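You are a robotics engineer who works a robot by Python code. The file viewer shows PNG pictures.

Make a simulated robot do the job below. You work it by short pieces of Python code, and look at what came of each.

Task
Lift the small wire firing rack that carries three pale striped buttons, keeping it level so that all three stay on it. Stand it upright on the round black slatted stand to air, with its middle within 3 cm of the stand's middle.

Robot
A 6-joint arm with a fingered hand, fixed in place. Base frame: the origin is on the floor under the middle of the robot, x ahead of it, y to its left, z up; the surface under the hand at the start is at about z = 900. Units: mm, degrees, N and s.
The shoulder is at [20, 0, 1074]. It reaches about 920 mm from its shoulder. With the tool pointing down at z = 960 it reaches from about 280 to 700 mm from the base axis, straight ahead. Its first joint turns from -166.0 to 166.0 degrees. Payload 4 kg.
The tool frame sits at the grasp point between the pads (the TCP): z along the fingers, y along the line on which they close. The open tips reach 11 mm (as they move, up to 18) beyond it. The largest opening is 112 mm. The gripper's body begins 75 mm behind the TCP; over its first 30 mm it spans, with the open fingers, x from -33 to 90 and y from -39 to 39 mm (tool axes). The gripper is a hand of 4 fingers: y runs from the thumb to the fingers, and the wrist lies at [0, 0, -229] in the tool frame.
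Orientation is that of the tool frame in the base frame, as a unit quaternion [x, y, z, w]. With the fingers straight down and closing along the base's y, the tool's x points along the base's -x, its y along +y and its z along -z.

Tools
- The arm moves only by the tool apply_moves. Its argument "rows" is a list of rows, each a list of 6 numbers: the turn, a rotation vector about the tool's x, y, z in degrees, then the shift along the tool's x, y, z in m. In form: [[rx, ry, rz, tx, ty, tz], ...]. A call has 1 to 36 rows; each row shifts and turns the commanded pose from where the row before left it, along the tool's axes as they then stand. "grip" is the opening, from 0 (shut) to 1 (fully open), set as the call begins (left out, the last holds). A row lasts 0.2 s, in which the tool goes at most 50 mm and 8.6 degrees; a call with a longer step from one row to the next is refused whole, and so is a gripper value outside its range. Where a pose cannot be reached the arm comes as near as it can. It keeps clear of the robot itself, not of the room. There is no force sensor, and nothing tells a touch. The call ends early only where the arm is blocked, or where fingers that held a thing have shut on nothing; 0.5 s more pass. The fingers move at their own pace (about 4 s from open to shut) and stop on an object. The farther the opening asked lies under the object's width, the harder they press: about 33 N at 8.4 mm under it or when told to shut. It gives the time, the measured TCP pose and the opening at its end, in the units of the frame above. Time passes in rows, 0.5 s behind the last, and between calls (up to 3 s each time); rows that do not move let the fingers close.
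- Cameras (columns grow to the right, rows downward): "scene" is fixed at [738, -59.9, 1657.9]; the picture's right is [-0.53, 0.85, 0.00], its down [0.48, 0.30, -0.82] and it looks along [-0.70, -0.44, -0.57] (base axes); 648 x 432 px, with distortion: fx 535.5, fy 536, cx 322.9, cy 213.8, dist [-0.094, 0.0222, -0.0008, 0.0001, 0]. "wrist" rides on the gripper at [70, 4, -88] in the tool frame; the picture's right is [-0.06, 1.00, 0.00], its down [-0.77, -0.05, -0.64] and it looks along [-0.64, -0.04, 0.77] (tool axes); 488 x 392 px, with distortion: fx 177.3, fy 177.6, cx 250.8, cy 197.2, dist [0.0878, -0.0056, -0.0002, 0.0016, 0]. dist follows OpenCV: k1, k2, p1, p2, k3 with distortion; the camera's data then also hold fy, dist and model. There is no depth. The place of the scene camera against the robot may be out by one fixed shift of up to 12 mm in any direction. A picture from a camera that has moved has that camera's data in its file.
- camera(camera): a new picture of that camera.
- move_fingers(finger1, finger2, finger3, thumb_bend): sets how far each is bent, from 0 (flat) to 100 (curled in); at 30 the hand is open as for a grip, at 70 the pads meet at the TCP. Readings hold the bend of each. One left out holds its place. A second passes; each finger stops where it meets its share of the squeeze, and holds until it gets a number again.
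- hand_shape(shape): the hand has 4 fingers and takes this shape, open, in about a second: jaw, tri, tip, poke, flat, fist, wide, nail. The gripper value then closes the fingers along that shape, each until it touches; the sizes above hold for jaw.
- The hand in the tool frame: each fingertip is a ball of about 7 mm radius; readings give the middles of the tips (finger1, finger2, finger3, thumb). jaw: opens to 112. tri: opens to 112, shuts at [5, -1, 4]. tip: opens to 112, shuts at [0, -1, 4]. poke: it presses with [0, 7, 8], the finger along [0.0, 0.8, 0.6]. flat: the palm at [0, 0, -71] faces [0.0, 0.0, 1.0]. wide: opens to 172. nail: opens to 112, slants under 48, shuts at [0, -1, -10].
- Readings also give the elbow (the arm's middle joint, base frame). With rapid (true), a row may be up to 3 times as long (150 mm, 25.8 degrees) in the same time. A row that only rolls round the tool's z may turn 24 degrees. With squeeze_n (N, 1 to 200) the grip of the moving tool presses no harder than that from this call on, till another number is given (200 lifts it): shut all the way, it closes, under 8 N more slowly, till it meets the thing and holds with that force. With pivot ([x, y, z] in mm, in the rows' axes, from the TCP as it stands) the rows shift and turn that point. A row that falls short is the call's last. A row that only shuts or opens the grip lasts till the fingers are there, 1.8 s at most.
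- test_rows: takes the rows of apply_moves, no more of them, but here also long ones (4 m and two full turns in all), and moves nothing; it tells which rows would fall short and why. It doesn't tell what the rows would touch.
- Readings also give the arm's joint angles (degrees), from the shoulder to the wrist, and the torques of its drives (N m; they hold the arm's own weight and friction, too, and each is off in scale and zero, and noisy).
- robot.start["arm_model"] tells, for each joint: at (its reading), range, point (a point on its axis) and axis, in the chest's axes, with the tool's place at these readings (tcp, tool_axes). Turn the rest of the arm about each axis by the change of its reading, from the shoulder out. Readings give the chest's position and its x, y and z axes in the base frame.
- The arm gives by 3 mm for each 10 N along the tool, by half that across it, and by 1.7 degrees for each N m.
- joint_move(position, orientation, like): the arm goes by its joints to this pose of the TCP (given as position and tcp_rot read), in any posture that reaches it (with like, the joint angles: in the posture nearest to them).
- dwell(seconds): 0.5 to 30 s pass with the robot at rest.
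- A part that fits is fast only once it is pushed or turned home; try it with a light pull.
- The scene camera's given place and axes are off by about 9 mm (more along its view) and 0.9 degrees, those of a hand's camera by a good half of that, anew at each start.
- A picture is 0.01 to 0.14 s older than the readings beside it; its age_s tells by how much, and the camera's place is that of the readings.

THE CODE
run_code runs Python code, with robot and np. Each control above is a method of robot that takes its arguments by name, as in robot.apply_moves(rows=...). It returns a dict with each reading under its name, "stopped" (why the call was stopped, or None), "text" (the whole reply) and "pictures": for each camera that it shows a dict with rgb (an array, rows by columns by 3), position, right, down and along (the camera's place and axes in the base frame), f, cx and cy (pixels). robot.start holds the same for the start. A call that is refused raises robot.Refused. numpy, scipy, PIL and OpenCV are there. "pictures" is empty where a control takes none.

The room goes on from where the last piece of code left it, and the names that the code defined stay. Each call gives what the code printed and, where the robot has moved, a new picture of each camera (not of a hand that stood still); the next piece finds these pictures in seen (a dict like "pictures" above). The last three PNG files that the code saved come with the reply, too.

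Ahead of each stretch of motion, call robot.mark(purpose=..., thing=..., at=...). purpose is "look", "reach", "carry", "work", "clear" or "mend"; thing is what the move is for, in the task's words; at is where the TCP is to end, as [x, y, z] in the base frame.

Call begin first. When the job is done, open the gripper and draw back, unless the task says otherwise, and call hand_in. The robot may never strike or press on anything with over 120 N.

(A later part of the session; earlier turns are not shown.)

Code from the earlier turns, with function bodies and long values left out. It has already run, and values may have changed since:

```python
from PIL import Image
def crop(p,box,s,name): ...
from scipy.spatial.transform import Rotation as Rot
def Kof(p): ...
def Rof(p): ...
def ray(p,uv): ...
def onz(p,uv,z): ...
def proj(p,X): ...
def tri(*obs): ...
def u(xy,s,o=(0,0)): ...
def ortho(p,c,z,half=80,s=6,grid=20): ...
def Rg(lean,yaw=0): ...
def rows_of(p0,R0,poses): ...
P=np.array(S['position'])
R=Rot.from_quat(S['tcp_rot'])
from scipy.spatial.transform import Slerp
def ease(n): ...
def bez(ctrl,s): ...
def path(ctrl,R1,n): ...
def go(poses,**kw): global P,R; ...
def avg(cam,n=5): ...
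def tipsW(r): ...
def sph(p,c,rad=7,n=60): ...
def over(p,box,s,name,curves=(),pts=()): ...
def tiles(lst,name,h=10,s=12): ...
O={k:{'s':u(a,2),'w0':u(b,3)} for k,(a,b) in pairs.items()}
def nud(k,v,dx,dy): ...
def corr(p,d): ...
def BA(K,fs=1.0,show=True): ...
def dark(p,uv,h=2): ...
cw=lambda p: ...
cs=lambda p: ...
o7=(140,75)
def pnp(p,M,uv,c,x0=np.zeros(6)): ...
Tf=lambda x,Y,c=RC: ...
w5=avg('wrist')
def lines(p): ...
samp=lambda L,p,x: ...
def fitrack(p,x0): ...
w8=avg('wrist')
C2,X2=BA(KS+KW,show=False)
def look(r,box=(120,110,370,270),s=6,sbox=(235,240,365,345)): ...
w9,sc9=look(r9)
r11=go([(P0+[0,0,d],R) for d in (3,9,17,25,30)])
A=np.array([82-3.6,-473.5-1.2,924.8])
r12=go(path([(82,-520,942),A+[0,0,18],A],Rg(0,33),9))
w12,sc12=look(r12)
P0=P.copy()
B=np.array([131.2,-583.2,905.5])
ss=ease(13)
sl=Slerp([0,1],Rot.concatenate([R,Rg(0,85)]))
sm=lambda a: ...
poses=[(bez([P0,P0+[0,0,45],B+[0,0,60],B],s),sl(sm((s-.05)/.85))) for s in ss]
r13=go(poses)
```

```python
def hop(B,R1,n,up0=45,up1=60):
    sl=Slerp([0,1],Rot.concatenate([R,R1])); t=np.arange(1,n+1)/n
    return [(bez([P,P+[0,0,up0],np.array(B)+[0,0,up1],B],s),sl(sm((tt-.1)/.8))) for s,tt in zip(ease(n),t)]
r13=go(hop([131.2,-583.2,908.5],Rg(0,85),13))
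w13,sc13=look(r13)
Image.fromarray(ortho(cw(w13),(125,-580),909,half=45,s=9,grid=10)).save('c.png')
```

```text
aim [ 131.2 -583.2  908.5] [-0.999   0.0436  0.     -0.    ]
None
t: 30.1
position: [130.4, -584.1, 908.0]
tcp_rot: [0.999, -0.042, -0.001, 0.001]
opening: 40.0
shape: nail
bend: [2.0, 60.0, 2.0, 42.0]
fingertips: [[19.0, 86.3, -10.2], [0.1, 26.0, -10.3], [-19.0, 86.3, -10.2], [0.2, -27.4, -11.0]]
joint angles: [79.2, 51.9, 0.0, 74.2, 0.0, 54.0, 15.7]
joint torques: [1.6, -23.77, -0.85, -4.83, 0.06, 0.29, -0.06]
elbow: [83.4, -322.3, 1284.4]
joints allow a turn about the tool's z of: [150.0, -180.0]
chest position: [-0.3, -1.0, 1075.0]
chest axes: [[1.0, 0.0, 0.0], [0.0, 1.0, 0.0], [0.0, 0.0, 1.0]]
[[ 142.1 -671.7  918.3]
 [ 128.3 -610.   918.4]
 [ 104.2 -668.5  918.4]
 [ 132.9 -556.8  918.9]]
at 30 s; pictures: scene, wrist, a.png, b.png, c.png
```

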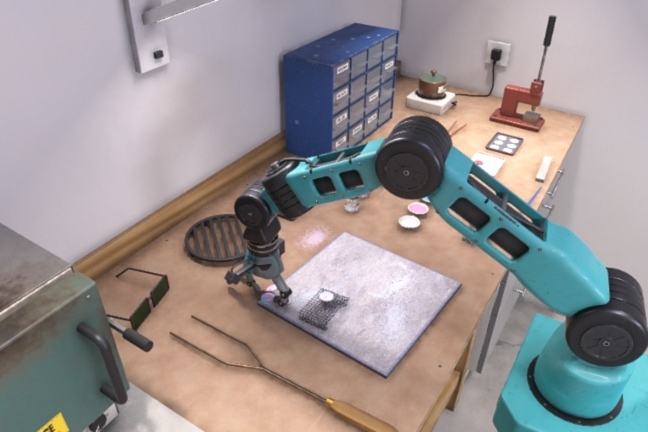

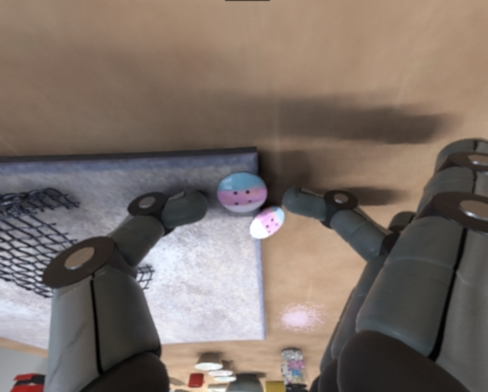

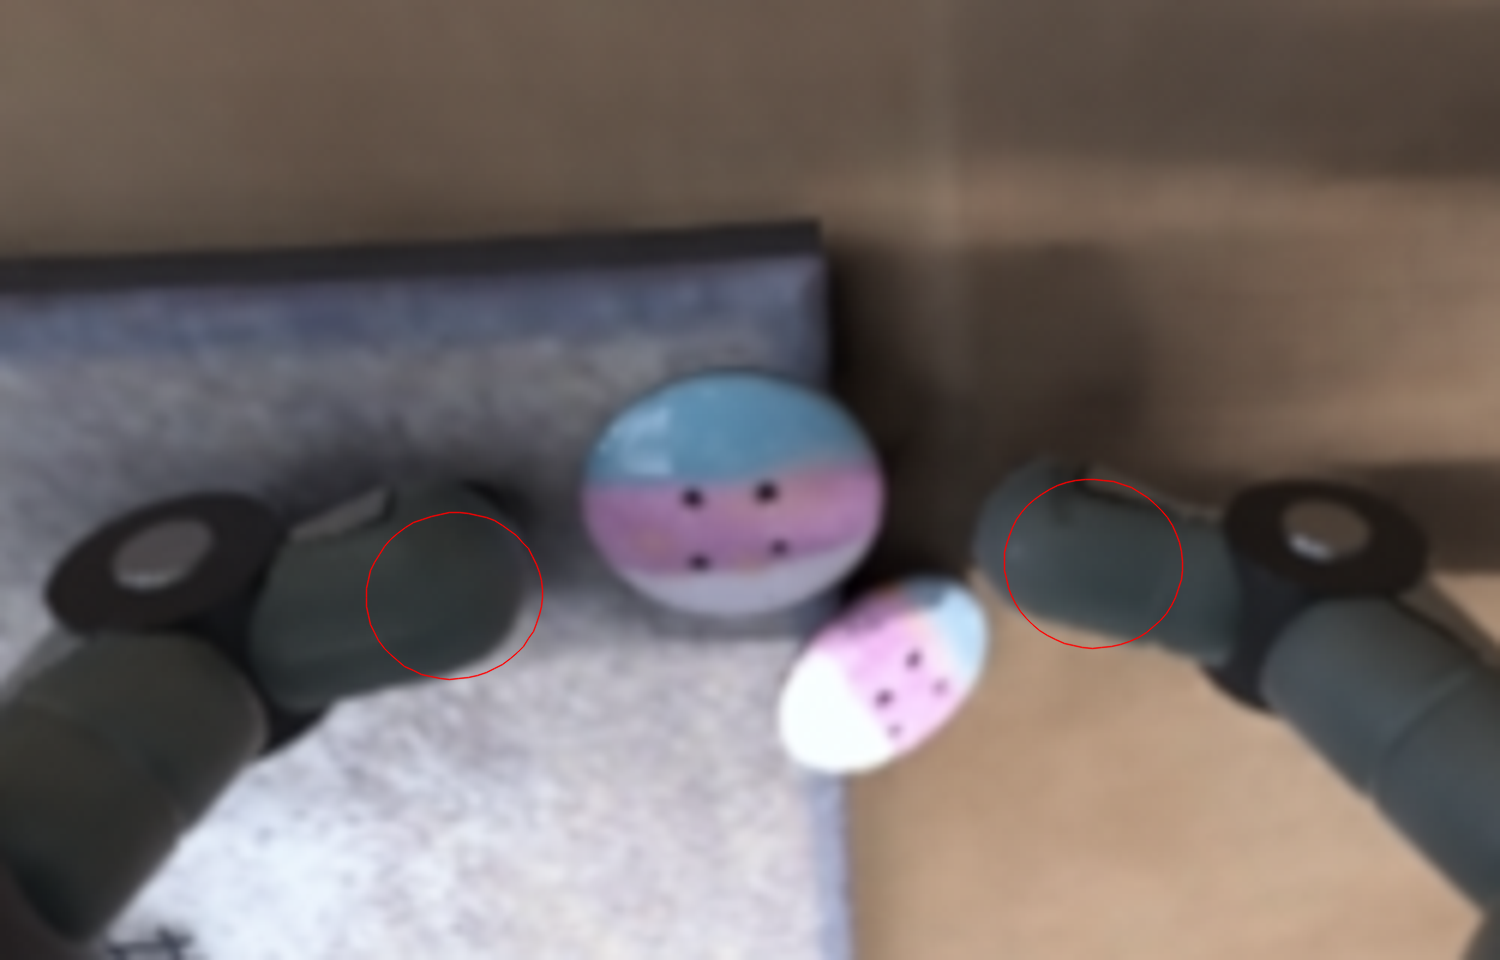

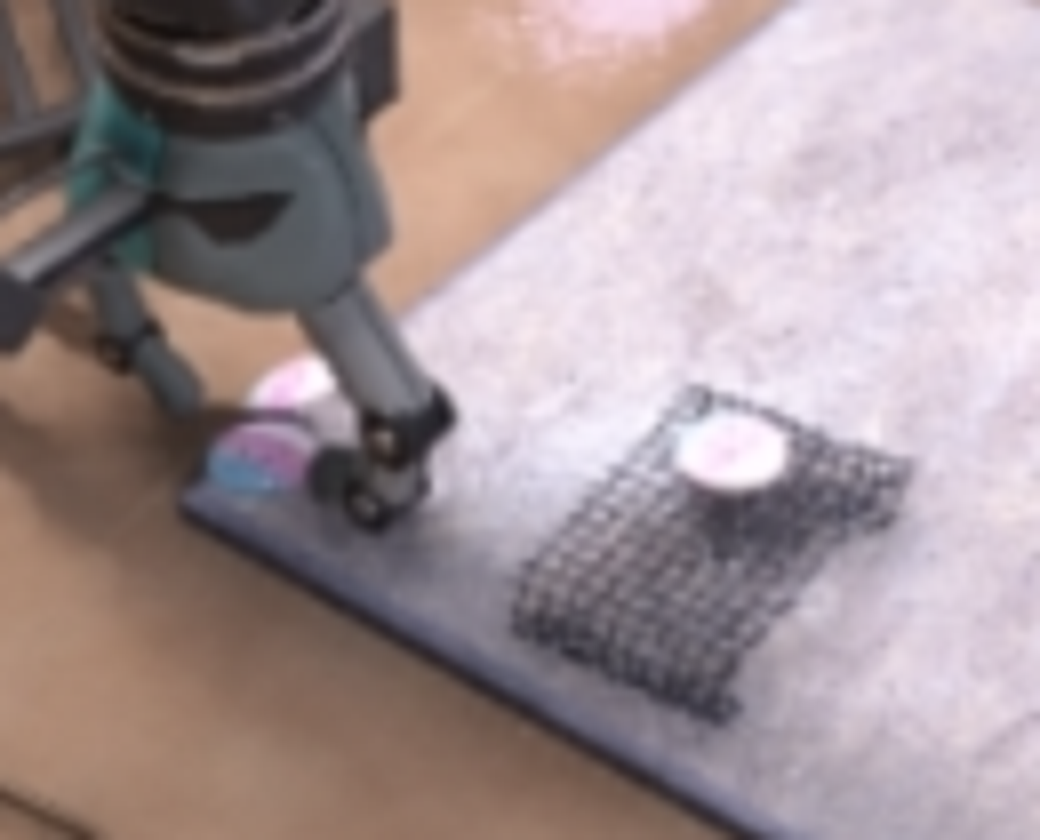

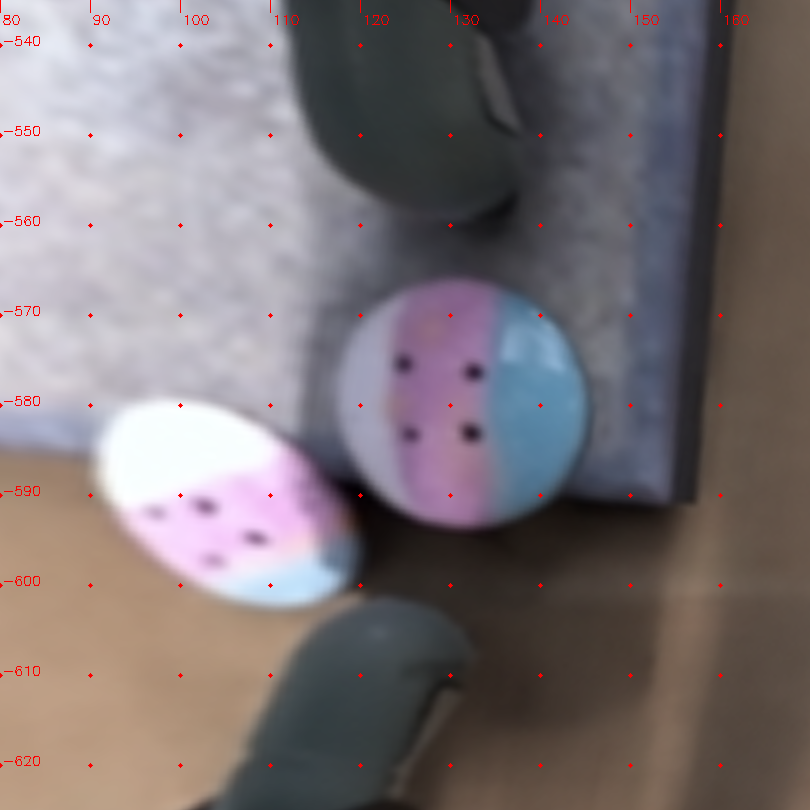

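```python
r=go(path([(132.2,-583.2,905.2)],R,2))
r14=go([(P,R)]*2,grip=0,squeeze_n=5)
w14,sc14=look(r14)
```

```text
aim [ 132.2 -583.2  905.2] [-0.999   0.0436  0.     -0.    ]
None
t: 30.8
position: [131.0, -582.7, 905.8]
tcp_rot: [0.999, -0.042, -0.001, 0.0]
opening: 40.0
shape: nail
bend: [2.0, 60.0, 2.0, 42.0]
fingertips: [[19.0, 86.3, -10.2], [0.1, 26.0, -10.3], [-19.0, 86.3, -10.2], [0.2, -27.4, -11.0]]
joint angles: [79.1, 52.1, 0.0, 74.3, 0.0, 53.7, 15.8]
joint torques: [1.47, -23.5, -0.93, -4.2, -0.13, 0.24, -0.06]
elbow: [82.1, -320.4, 1279.7]
joints allow a turn about the tool's z of: [150.0, -180.0]
chest position: [-0.3, -1.0, 1075.0]
chest axes: [[1.0, 0.0, 0.0], [0.0, 1.0, 0.0], [0.0, 0.0, 1.0]]
aim [ 132.2 -583.2  905.2] [-0.999   0.0436  0.     -0.    ]
None
t: 32.7
position: [131.2, -582.7, 906.1]
tcp_rot: [0.999, -0.042, -0.001, 0.0]
opening: 18.6
shape: nail
bend: [12.0, 70.0, 12.0, 46.0]
fingertips: [[19.1, 77.5, -3.6], [-0.7, 14.1, -9.1], [-18.8, 77.6, -4.5], [-0.5, -21.5, -11.3]]
joint angles: [79.1, 52.1, 0.0, 74.3, 0.0, 53.7, 15.8]
joint torques: [1.95, -22.66, -0.99, -3.91, 0.07, 0.22, -0.09]
elbow: [82.1, -320.4, 1279.7]
joints allow a turn about the tool's z of: [150.0, -180.0]
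chest position: [-0.3, -1.0, 1075.0]
chest axes: [[1.0, 0.0, 0.0], [0.0, 1.0, 0.0], [0.0, 0.0, 1.0]]
[[ 143.7 -661.5  909.7]
 [ 129.3 -596.7  915.2]
 [ 106.  -658.4  910.6]
 [ 132.5 -561.2  917.4]]
at 33 s; pictures: scene, wrist, a.png, b.png
```

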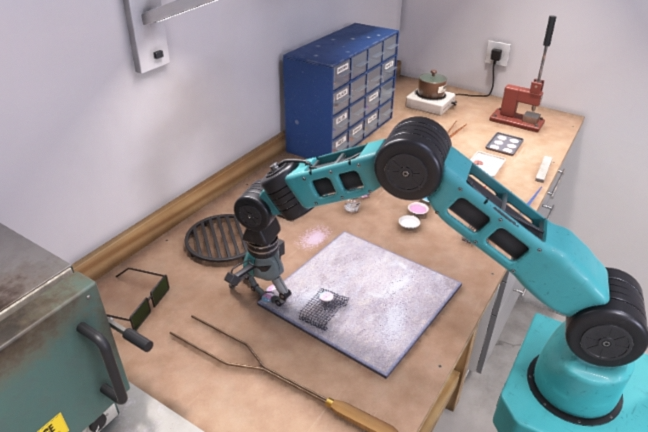

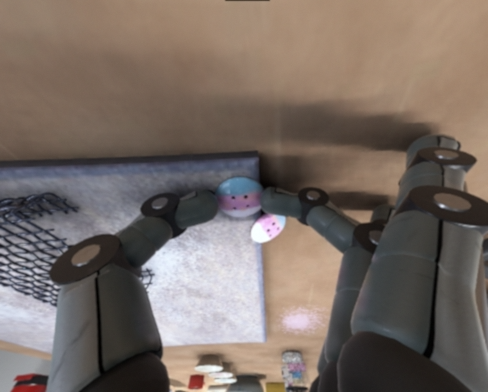

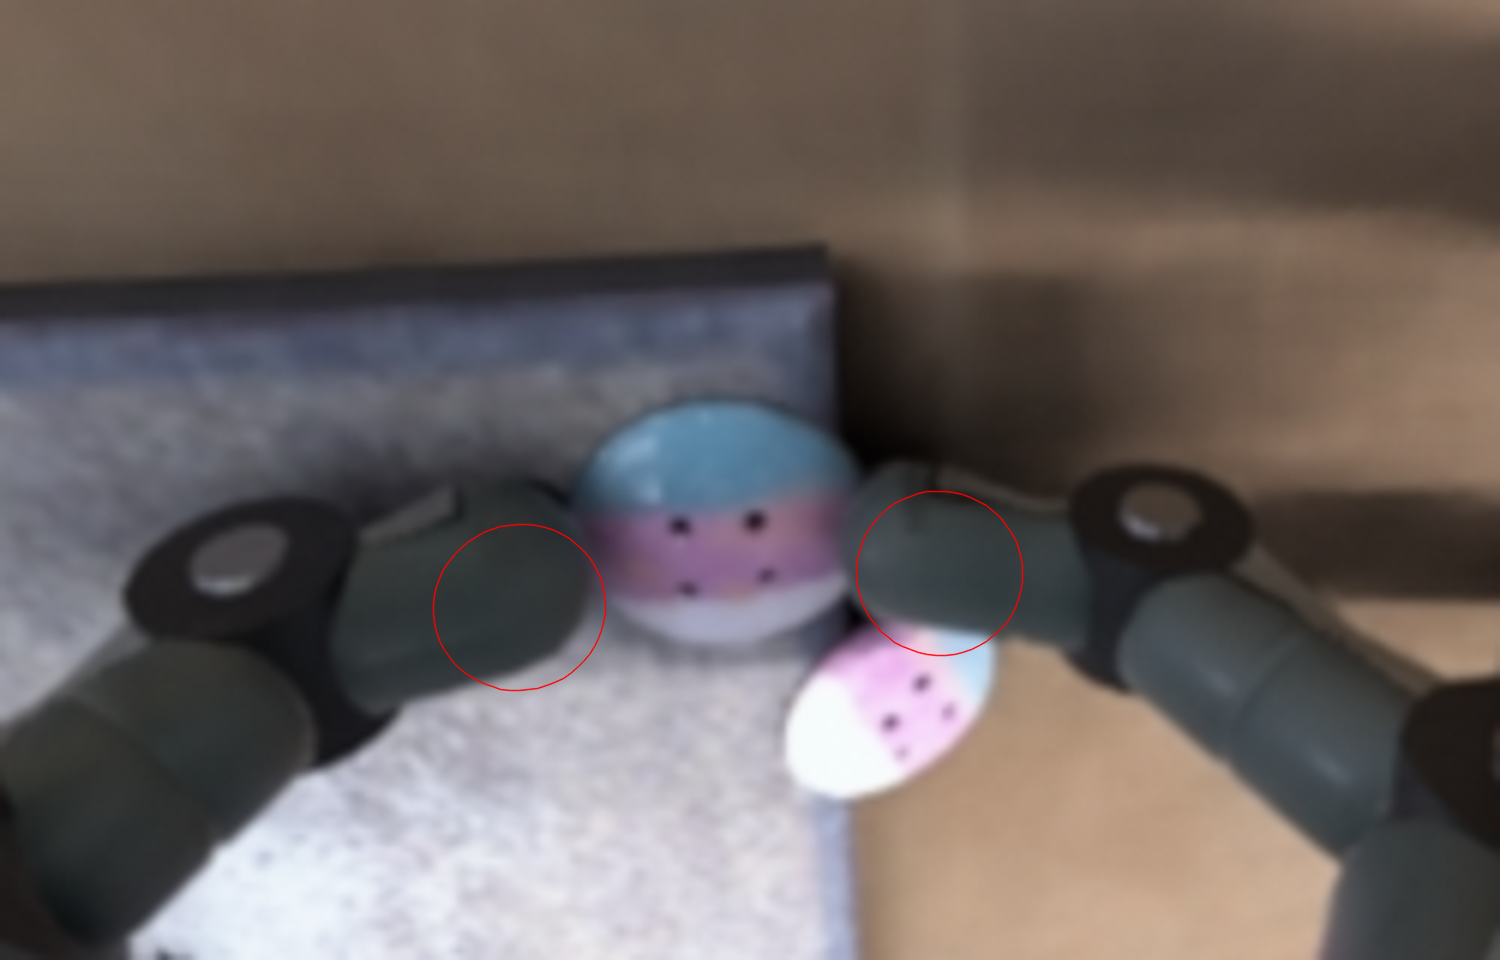

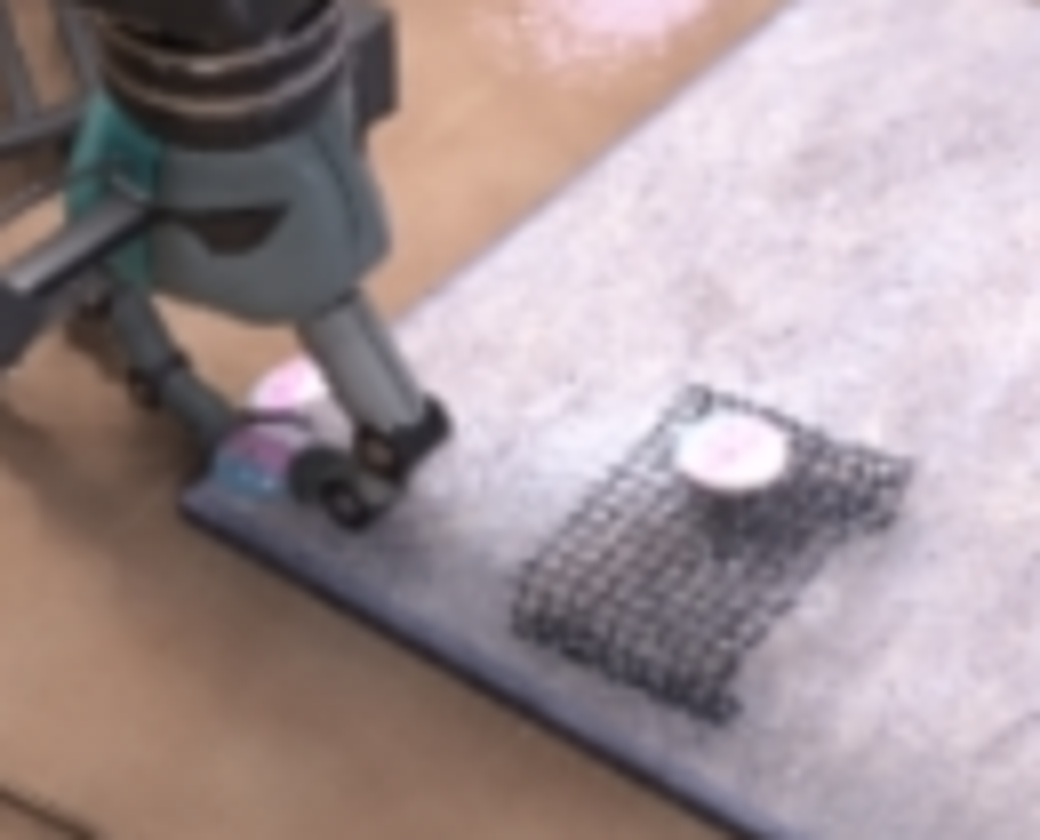

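```python
robot.mark(purpose='mend',thing='second pale striped button',at=[127,-477,924.5])
B=np.array([127.7,-477,924.8]); P0=P.copy()
n=10; sl=Slerp([0,1],Rot.concatenate([R,Rg(0,50)]))
t=np.arange(1,n+1)/n; ss=.25*np.sin(np.pi*t/2)+.75*ease(n)
poses=[(P0+[0,0,d],R) for d in (3,9,17)]+[(bez([P0+[0,0,17],P0+[0,0,50],B+[0,0,25],B],s),sl(min(s,1))) for s in ss]
r15=go(poses)
w15,sc15=look(r15)
Image.fromarray(ortho(cw(w15),(105,-465),926,half=55,s=7,grid=10)).save('c.png')
```

```text
aim [ 127.7 -477.   924.8] [-0.9397  0.342  -0.     -0.    ]
None
t: 35.8
position: [127.0, -477.0, 925.5]
tcp_rot: [0.94, -0.341, 0.0, 0.0]
opening: 18.0
shape: nail
bend: [23.0, 71.0, 23.0, 46.0]
fingertips: [[19.4, 69.4, 2.3], [-0.7, 14.1, -9.1], [-19.3, 69.0, 1.5], [-0.5, -21.5, -11.3]]
joint angles: [77.4, 37.5, 0.0, 102.4, 0.0, 40.2, 52.5]
joint torques: [2.42, -19.67, -0.91, -3.92, 0.04, 0.25, -0.12]
elbow: [77.3, -259.2, 1358.4]
joints allow a turn about the tool's z of: [120.0, -220.0]
chest position: [-0.3, -1.0, 1075.0]
chest axes: [[1.0, 0.0, 0.0], [0.0, 1.0, 0.0], [0.0, 0.0, 1.0]]
[[  97.4 -542.7  923.2]
 [ 117.4 -487.4  934.6]
 [  67.9 -517.6  924. ]
 [ 140.4 -460.2  936.8]]
at 36 s; pictures: scene, wrist, a.png, b.png, c.png
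```

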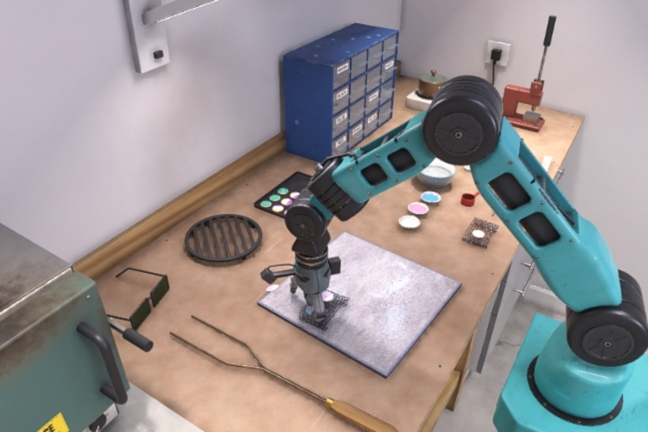

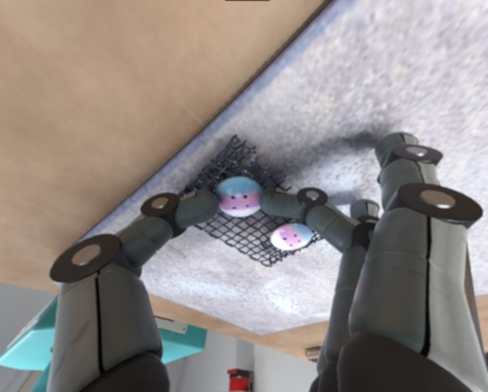

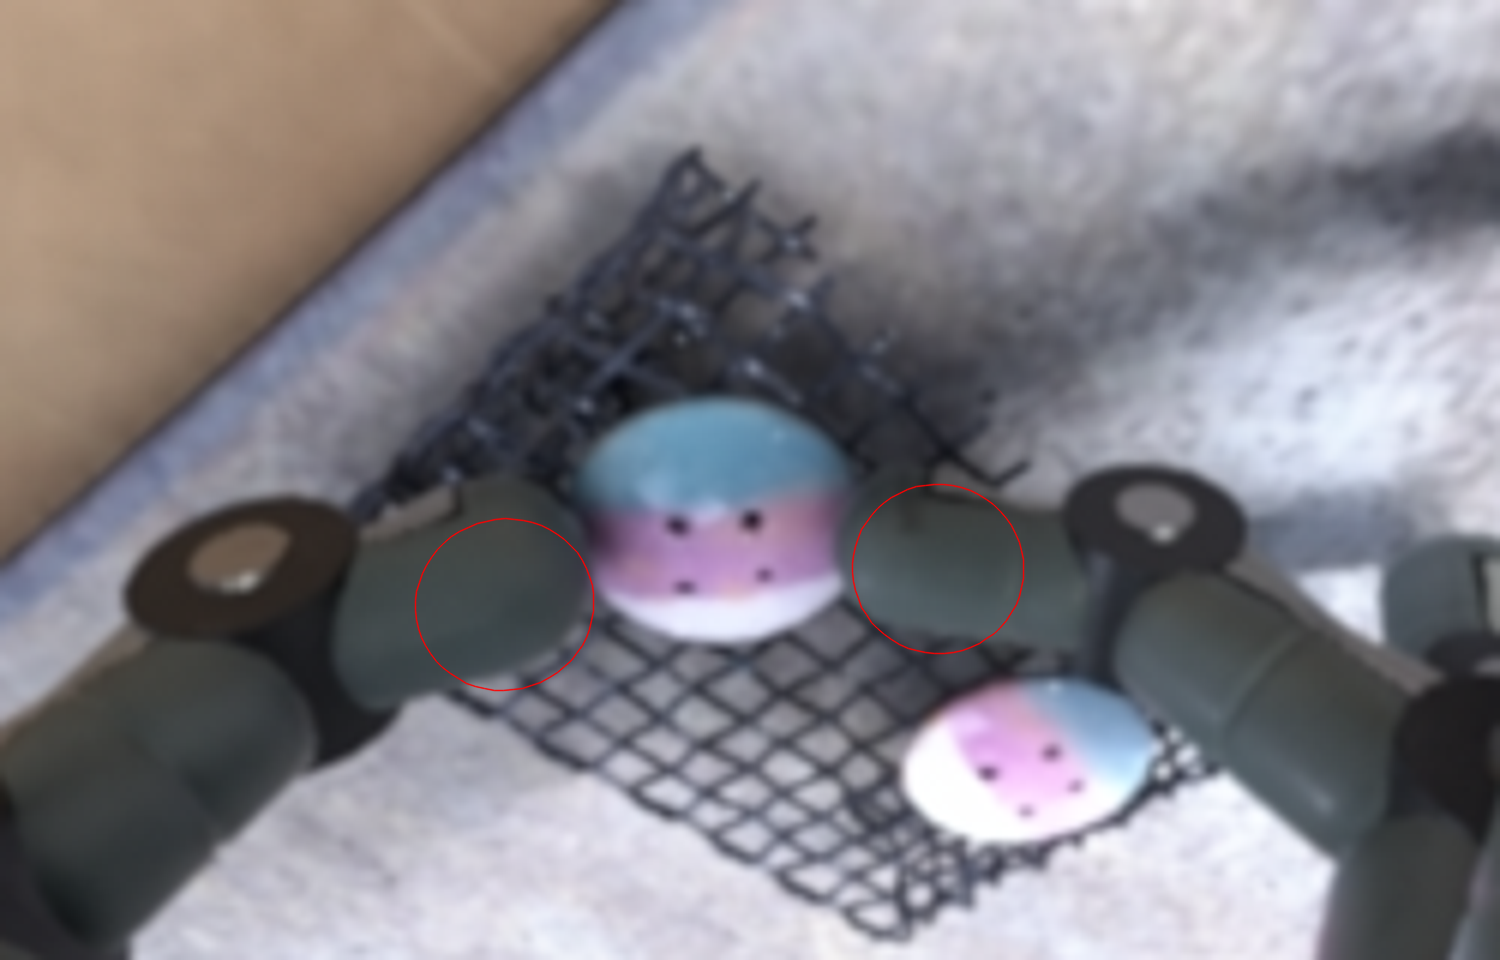

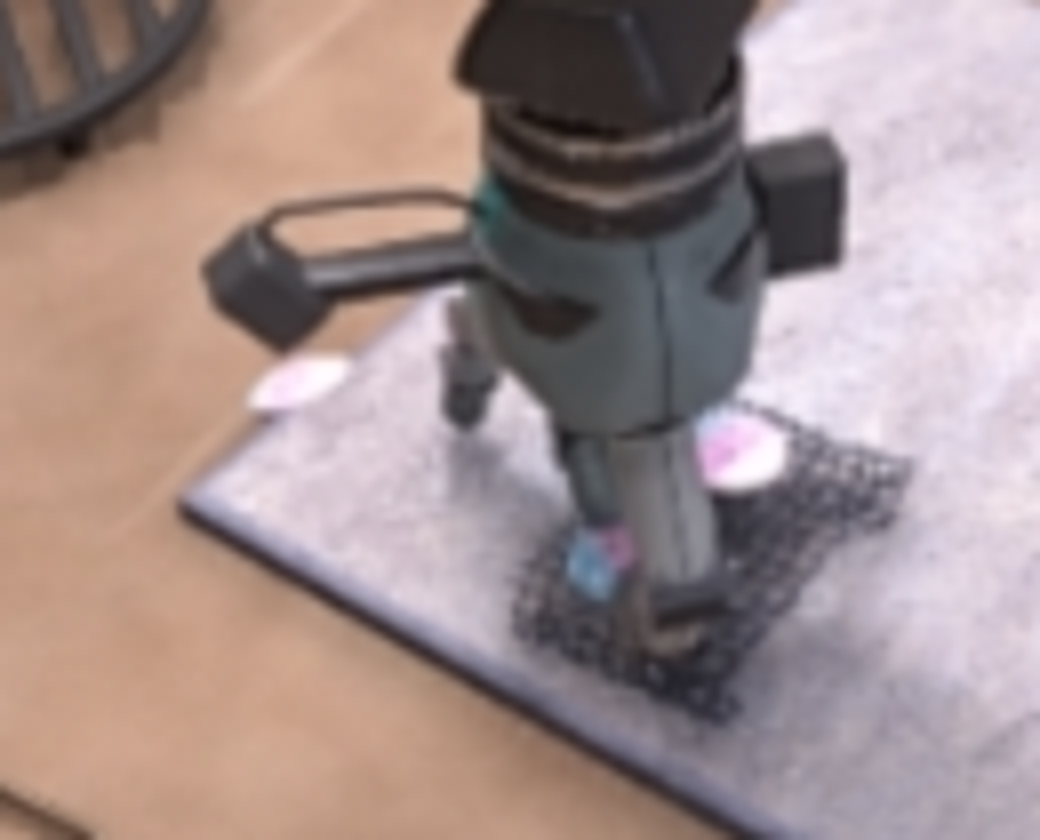

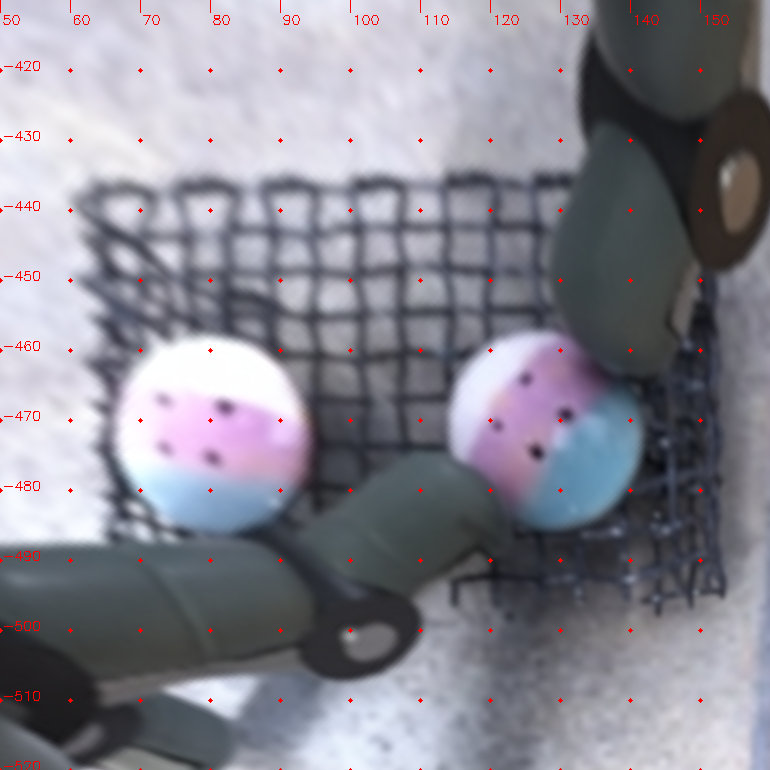

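```python
B=P+[0,0,-.6]
r16=go([(B,R)]*2,grip=38/112)
o6=(120,110)
g13=[(766,492),(780,548),(692,497),(699,562),(914,659),(940,686),(884,697),(895,729)]
g9={4:(722,25),5:(826,35),6:(745,114),7:(831,148)}
Gs=[]
for i in range(8):
    obs=[(cw(w5),O['g%d'%i]['w5']),(cw(w8),O['g%d'%i]['w8']),(cw(w13),dark(w13,u(g13[i],6,o6)))]
    if i in g9: obs.append((cw(w9),dark(w9,u(g9[i],6,o6),3)))
    t=tri(*obs); Gs.append(t[0]); print(i,t)
Gs=np.array(Gs)
for nm,hs,gs in (('b3',[8,9,10,11],Gs[:4]),('b2',[4,5,6,7],Gs[4:])):
    Hh=np.array([X2['h%d'%i] for i in hs]); Rr,_=Rot.align_vectors(gs-gs.mean(0),Hh-Hh.mean(0))
    print(nm,'centre',(Rr.apply(X2[nm]-Hh.mean(0))+gs.mean(0)).round(1),'normal',Rr.apply([0,0,1]).round(2))
print(tri((cw(w5),u((830,95),7,o7)),(cw(w8),u((684,323),3)),(cw(w13),u((883,675),6,o6))))
print(tri((cw(w5),u((522,235),7,o7)),(cw(w8),u((499,345),3)),(cw(w13),u((733,496),6,o6))))
for ln in(-14,-18,-21): print(ln,robot.test_rows(rows=rows_of(P,R,[((99,-591,950),Rg(ln,-3)),((99,-591,903),Rg(ln,-3))]))['text'])
```

```text
aim [ 127.7 -477.   924.2] [-0.9397  0.342  -0.     -0.    ]
None
t: 38.7
position: [126.3, -477.4, 923.5]
tcp_rot: [0.941, -0.339, 0.001, 0.0]
opening: 35.4
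shape: nail
bend: [7.0, 62.0, 3.0, 42.0]
fingertips: [[18.4, 82.0, -6.0], [0.0, 23.7, -9.9], [-19.2, 85.9, -10.4], [-0.4, -26.2, -10.5]]
joint angles: [77.4, 37.6, 0.0, 102.4, 0.0, 40.1, 52.4]
joint torques: [1.8, -19.5, -0.89, -3.52, 0.11, 0.23, -0.06]
elbow: [77.3, -259.3, 1358.1]
joints allow a turn about the tool's z of: [120.0, -220.0]
chest position: [-0.3, -1.0, 1075.0]
chest axes: [[1.0, 0.0, 0.0], [0.0, 1.0, 0.0], [0.0, 0.0, 1.0]]
0 (array([ 134.2, -584.4,  912. ]), [1.0, 0.5, 0.9])
1 (array([ 127.5, -584.3,  911.9]), [1.0, 0.5, 0.9])
2 (array([ 134.6, -577.9,  912.1]), [1.0, 0.5, 1.0])
3 (array([ 126.9, -577. ,  911.8]), [1.1, 0.5, 1.0])
4 (array([ 105.9, -595.9,  906.8]), [0.8, 0.6, 1.0, 0.6])
5 (array([  99.6, -598.5,  905.4]), [0.7, 0.7, 0.9, 0.6])
6 (array([ 102.3, -592.3,  908.7]), [0.7, 0.6, 1.0, 0.6])
7 (array([  96., -593.,  908.]), [0.7, 0.7, 1.0, 0.7])
b3 centre [ 131.1 -581.1  910.7] normal [0.03 0.09 1.  ]
b2 centre [ 101.9 -592.9  906.5] normal [-0.03 -0.44  0.9 ]
(array([ 102. , -592.6,  905.4]), [1.0, 0.3, 1.2])
(array([ 132. , -581.4,  909. ]), [1.1, 0.3, 1.3])
-14 every row is in reach
fingertips at the last pose, as now bent (base frame): [[15.0, -607.0, 903.0], [74.0, -592.0, 912.0], [14.0, -571.0, 917.0], [124.0, -595.0, 913.0]]
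-18 would fall short: row 1, 2 (row 1: the arm can't take that pose from this posture; short by 11.0 mm and 5.0 degrees; another posture of the arm reaches the last pose)
fingertips at the last pose, as now bent (base frame): [[15.0, -607.0, 902.0], [74.0, -593.0, 912.0], [14.0, -572.0, 918.0], [124.0, -596.0, 913.0]]
-21 would fall short: row 1, 2 (row 1: the arm can't take that pose from this posture; short by 18.0 mm and 8.0 degrees; another posture of the arm reaches the last pose)
fingertips at the last pose, as now bent (base frame): [[15.0, -607.0, 901.0], [74.0, -593.0, 912.0], [14.0, -573.0, 918.0], [124.0, -596.0, 912.0]]
at 39 s; pictures: scene, wrist
```

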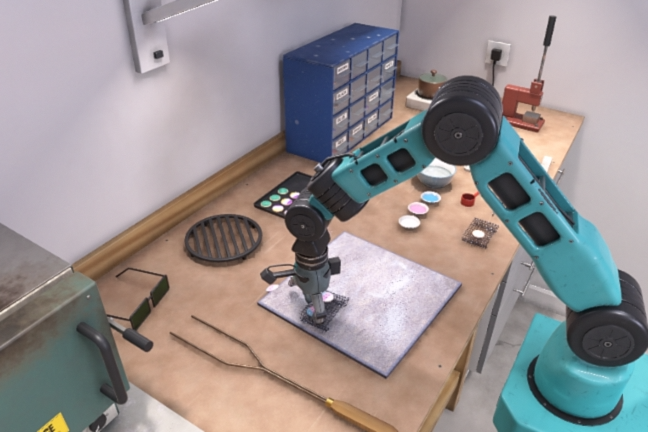

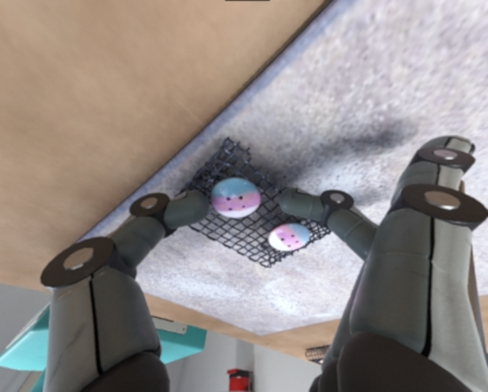

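```python
w16=avg('wrist'); crop(w16,(170,125,350,280),7,'c.png')
R3=Rg(-12.5,-4.5)*Rot.from_euler('x',-2.5,degrees=True)
b2c=np.array([101.9,-592.9,906.5]); G3=b2c-R3.apply([-1,-3,-5.4]); print(G3)
print((R3.apply([[19,86,-10],[0,26,-10],[-19,86,-10],[0,-27,-10],[0,10,-2],[0,-17,-2]])+G3).round(1))
poses=hop(G3-R3.apply([0,0,8]),R3,14,50,50)
print(robot.test_rows(rows=rows_of(P,R,poses))['text']); print(np.linalg.norm(np.array(rows_of(P,R,poses))[:,:3],axis=1).round(1))
```

```text
[  98.69006812 -592.48382612  901.14433602]
[[  11.8 -607.2  910.4]
 [  73.  -592.9  912. ]
 [  14.7 -570.2  918.7]
 [ 125.9 -596.5  909.7]
 [  88.8 -592.2  903.5]
 [ 115.7 -594.1  902.4]]
every row is in reach
fingertips at the last pose, as now bent (base frame): [[15.0, -609.0, 913.0], [75.0, -595.0, 919.0], [15.0, -572.0, 926.0], [124.0, -599.0, 918.0]]
[0.  0.5 2.6 4.5 5.9 6.9 7.4 7.4 6.9 5.9 4.5 2.6 0.5 0. ]
at 39 s; pictures: scene, wrist, c.png
```

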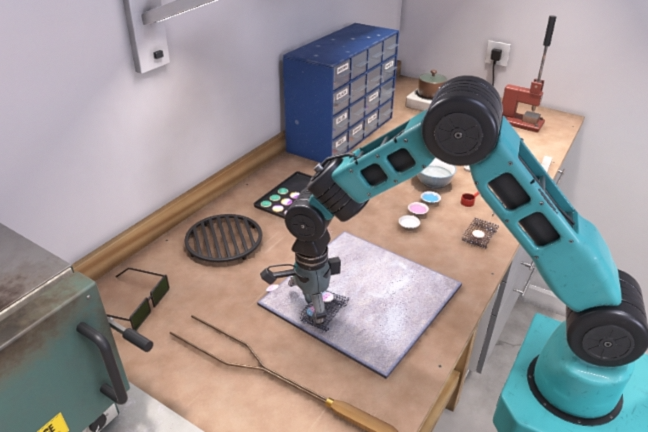

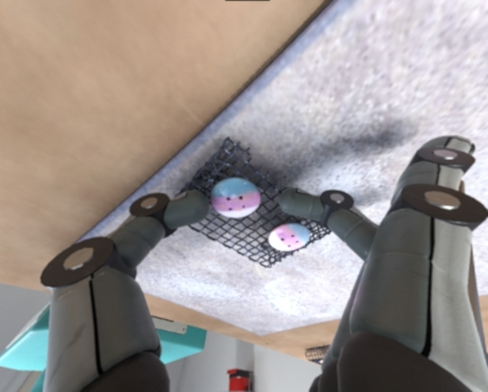

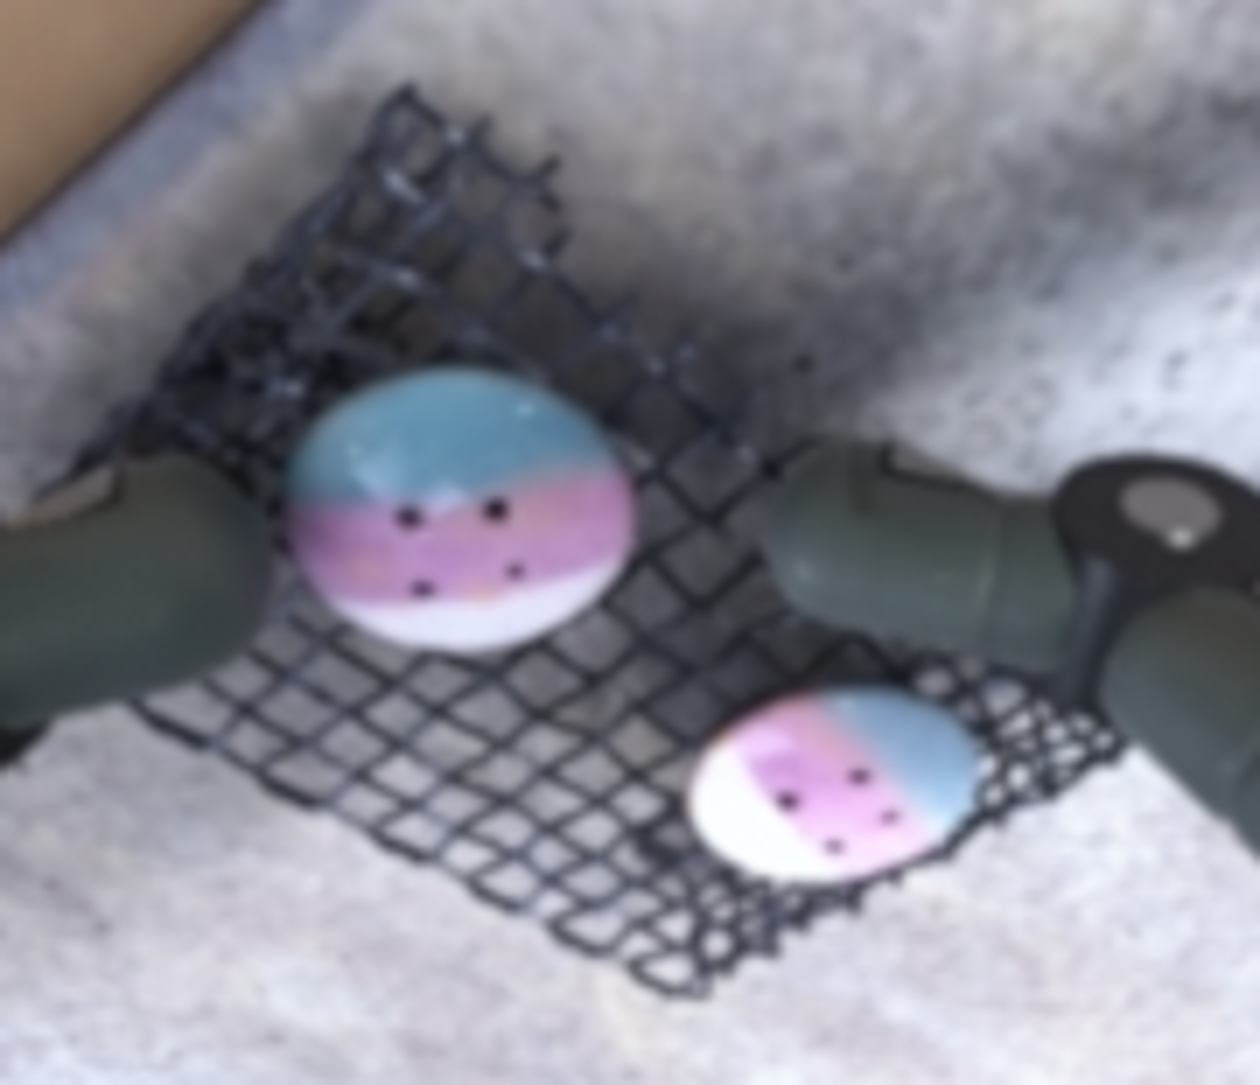

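```python
robot.mark(purpose='mend',thing='third pale striped button',at=[float(v) for v in G3])
side=R.apply([0,-1,0])
k=[.4,2.6,3,2.5,1.5]+[0]*9
poses=[(p+side*kk,Rr) for (p,Rr),kk in zip(poses,k)]
r17=go(poses)
w17,sc17=look(r17)
t=tri((cw(w8),u((684,323),3)),(cw(w13),u((883,675),6,o6)))
print((proj(cw(w17),b2c)[0]-o6+.5)*6, (proj(cw(w17),Gs[4:])-o6+.5)*6)
crop(w17,(0,0,488,392),3,'c.png')
```

```text
aim [  98.9 -594.2  908.9] [-0.6763  0.7282  0.0898  0.0652]
None
t: 41.9
position: [98.6, -595.6, 908.3]
tcp_rot: [-0.676, 0.728, 0.09, 0.066]
opening: 37.8
shape: nail
bend: [5.0, 61.0, 2.0, 42.0]
fingertips: [[18.6, 83.4, -6.7], [-0.7, 24.7, -10.0], [-19.4, 86.5, -11.0], [-0.5, -26.8, -11.6]]
joint angles: [82.7, 62.2, 0.0, 52.4, -1.0, 78.3, 102.5]
joint torques: [2.25, -26.83, -0.89, -4.65, 0.17, 0.31, -0.1]
elbow: [64.0, -358.2, 1222.3]
joints allow a turn about the tool's z of: [70.0, -270.0]
chest position: [-0.3, -1.0, 1075.0]
chest axes: [[1.0, 0.0, 0.0], [0.0, 1.0, 0.0], [0.0, 0.0, 1.0]]
[[  14.2 -609.4  914.3]
 [  74.3 -595.4  919.2]
 [  14.2 -573.2  926.9]
 [ 125.6 -599.5  918.6]]
[729.15602826 502.27238296] [[680.57472527 489.91045424]
 [743.62731703 451.13573743]
 [726.56632272 525.22319185]
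 [792.35396393 506.39188959]]
at 42 s; pictures: scene, wrist, a.png, b.png, c.png
```

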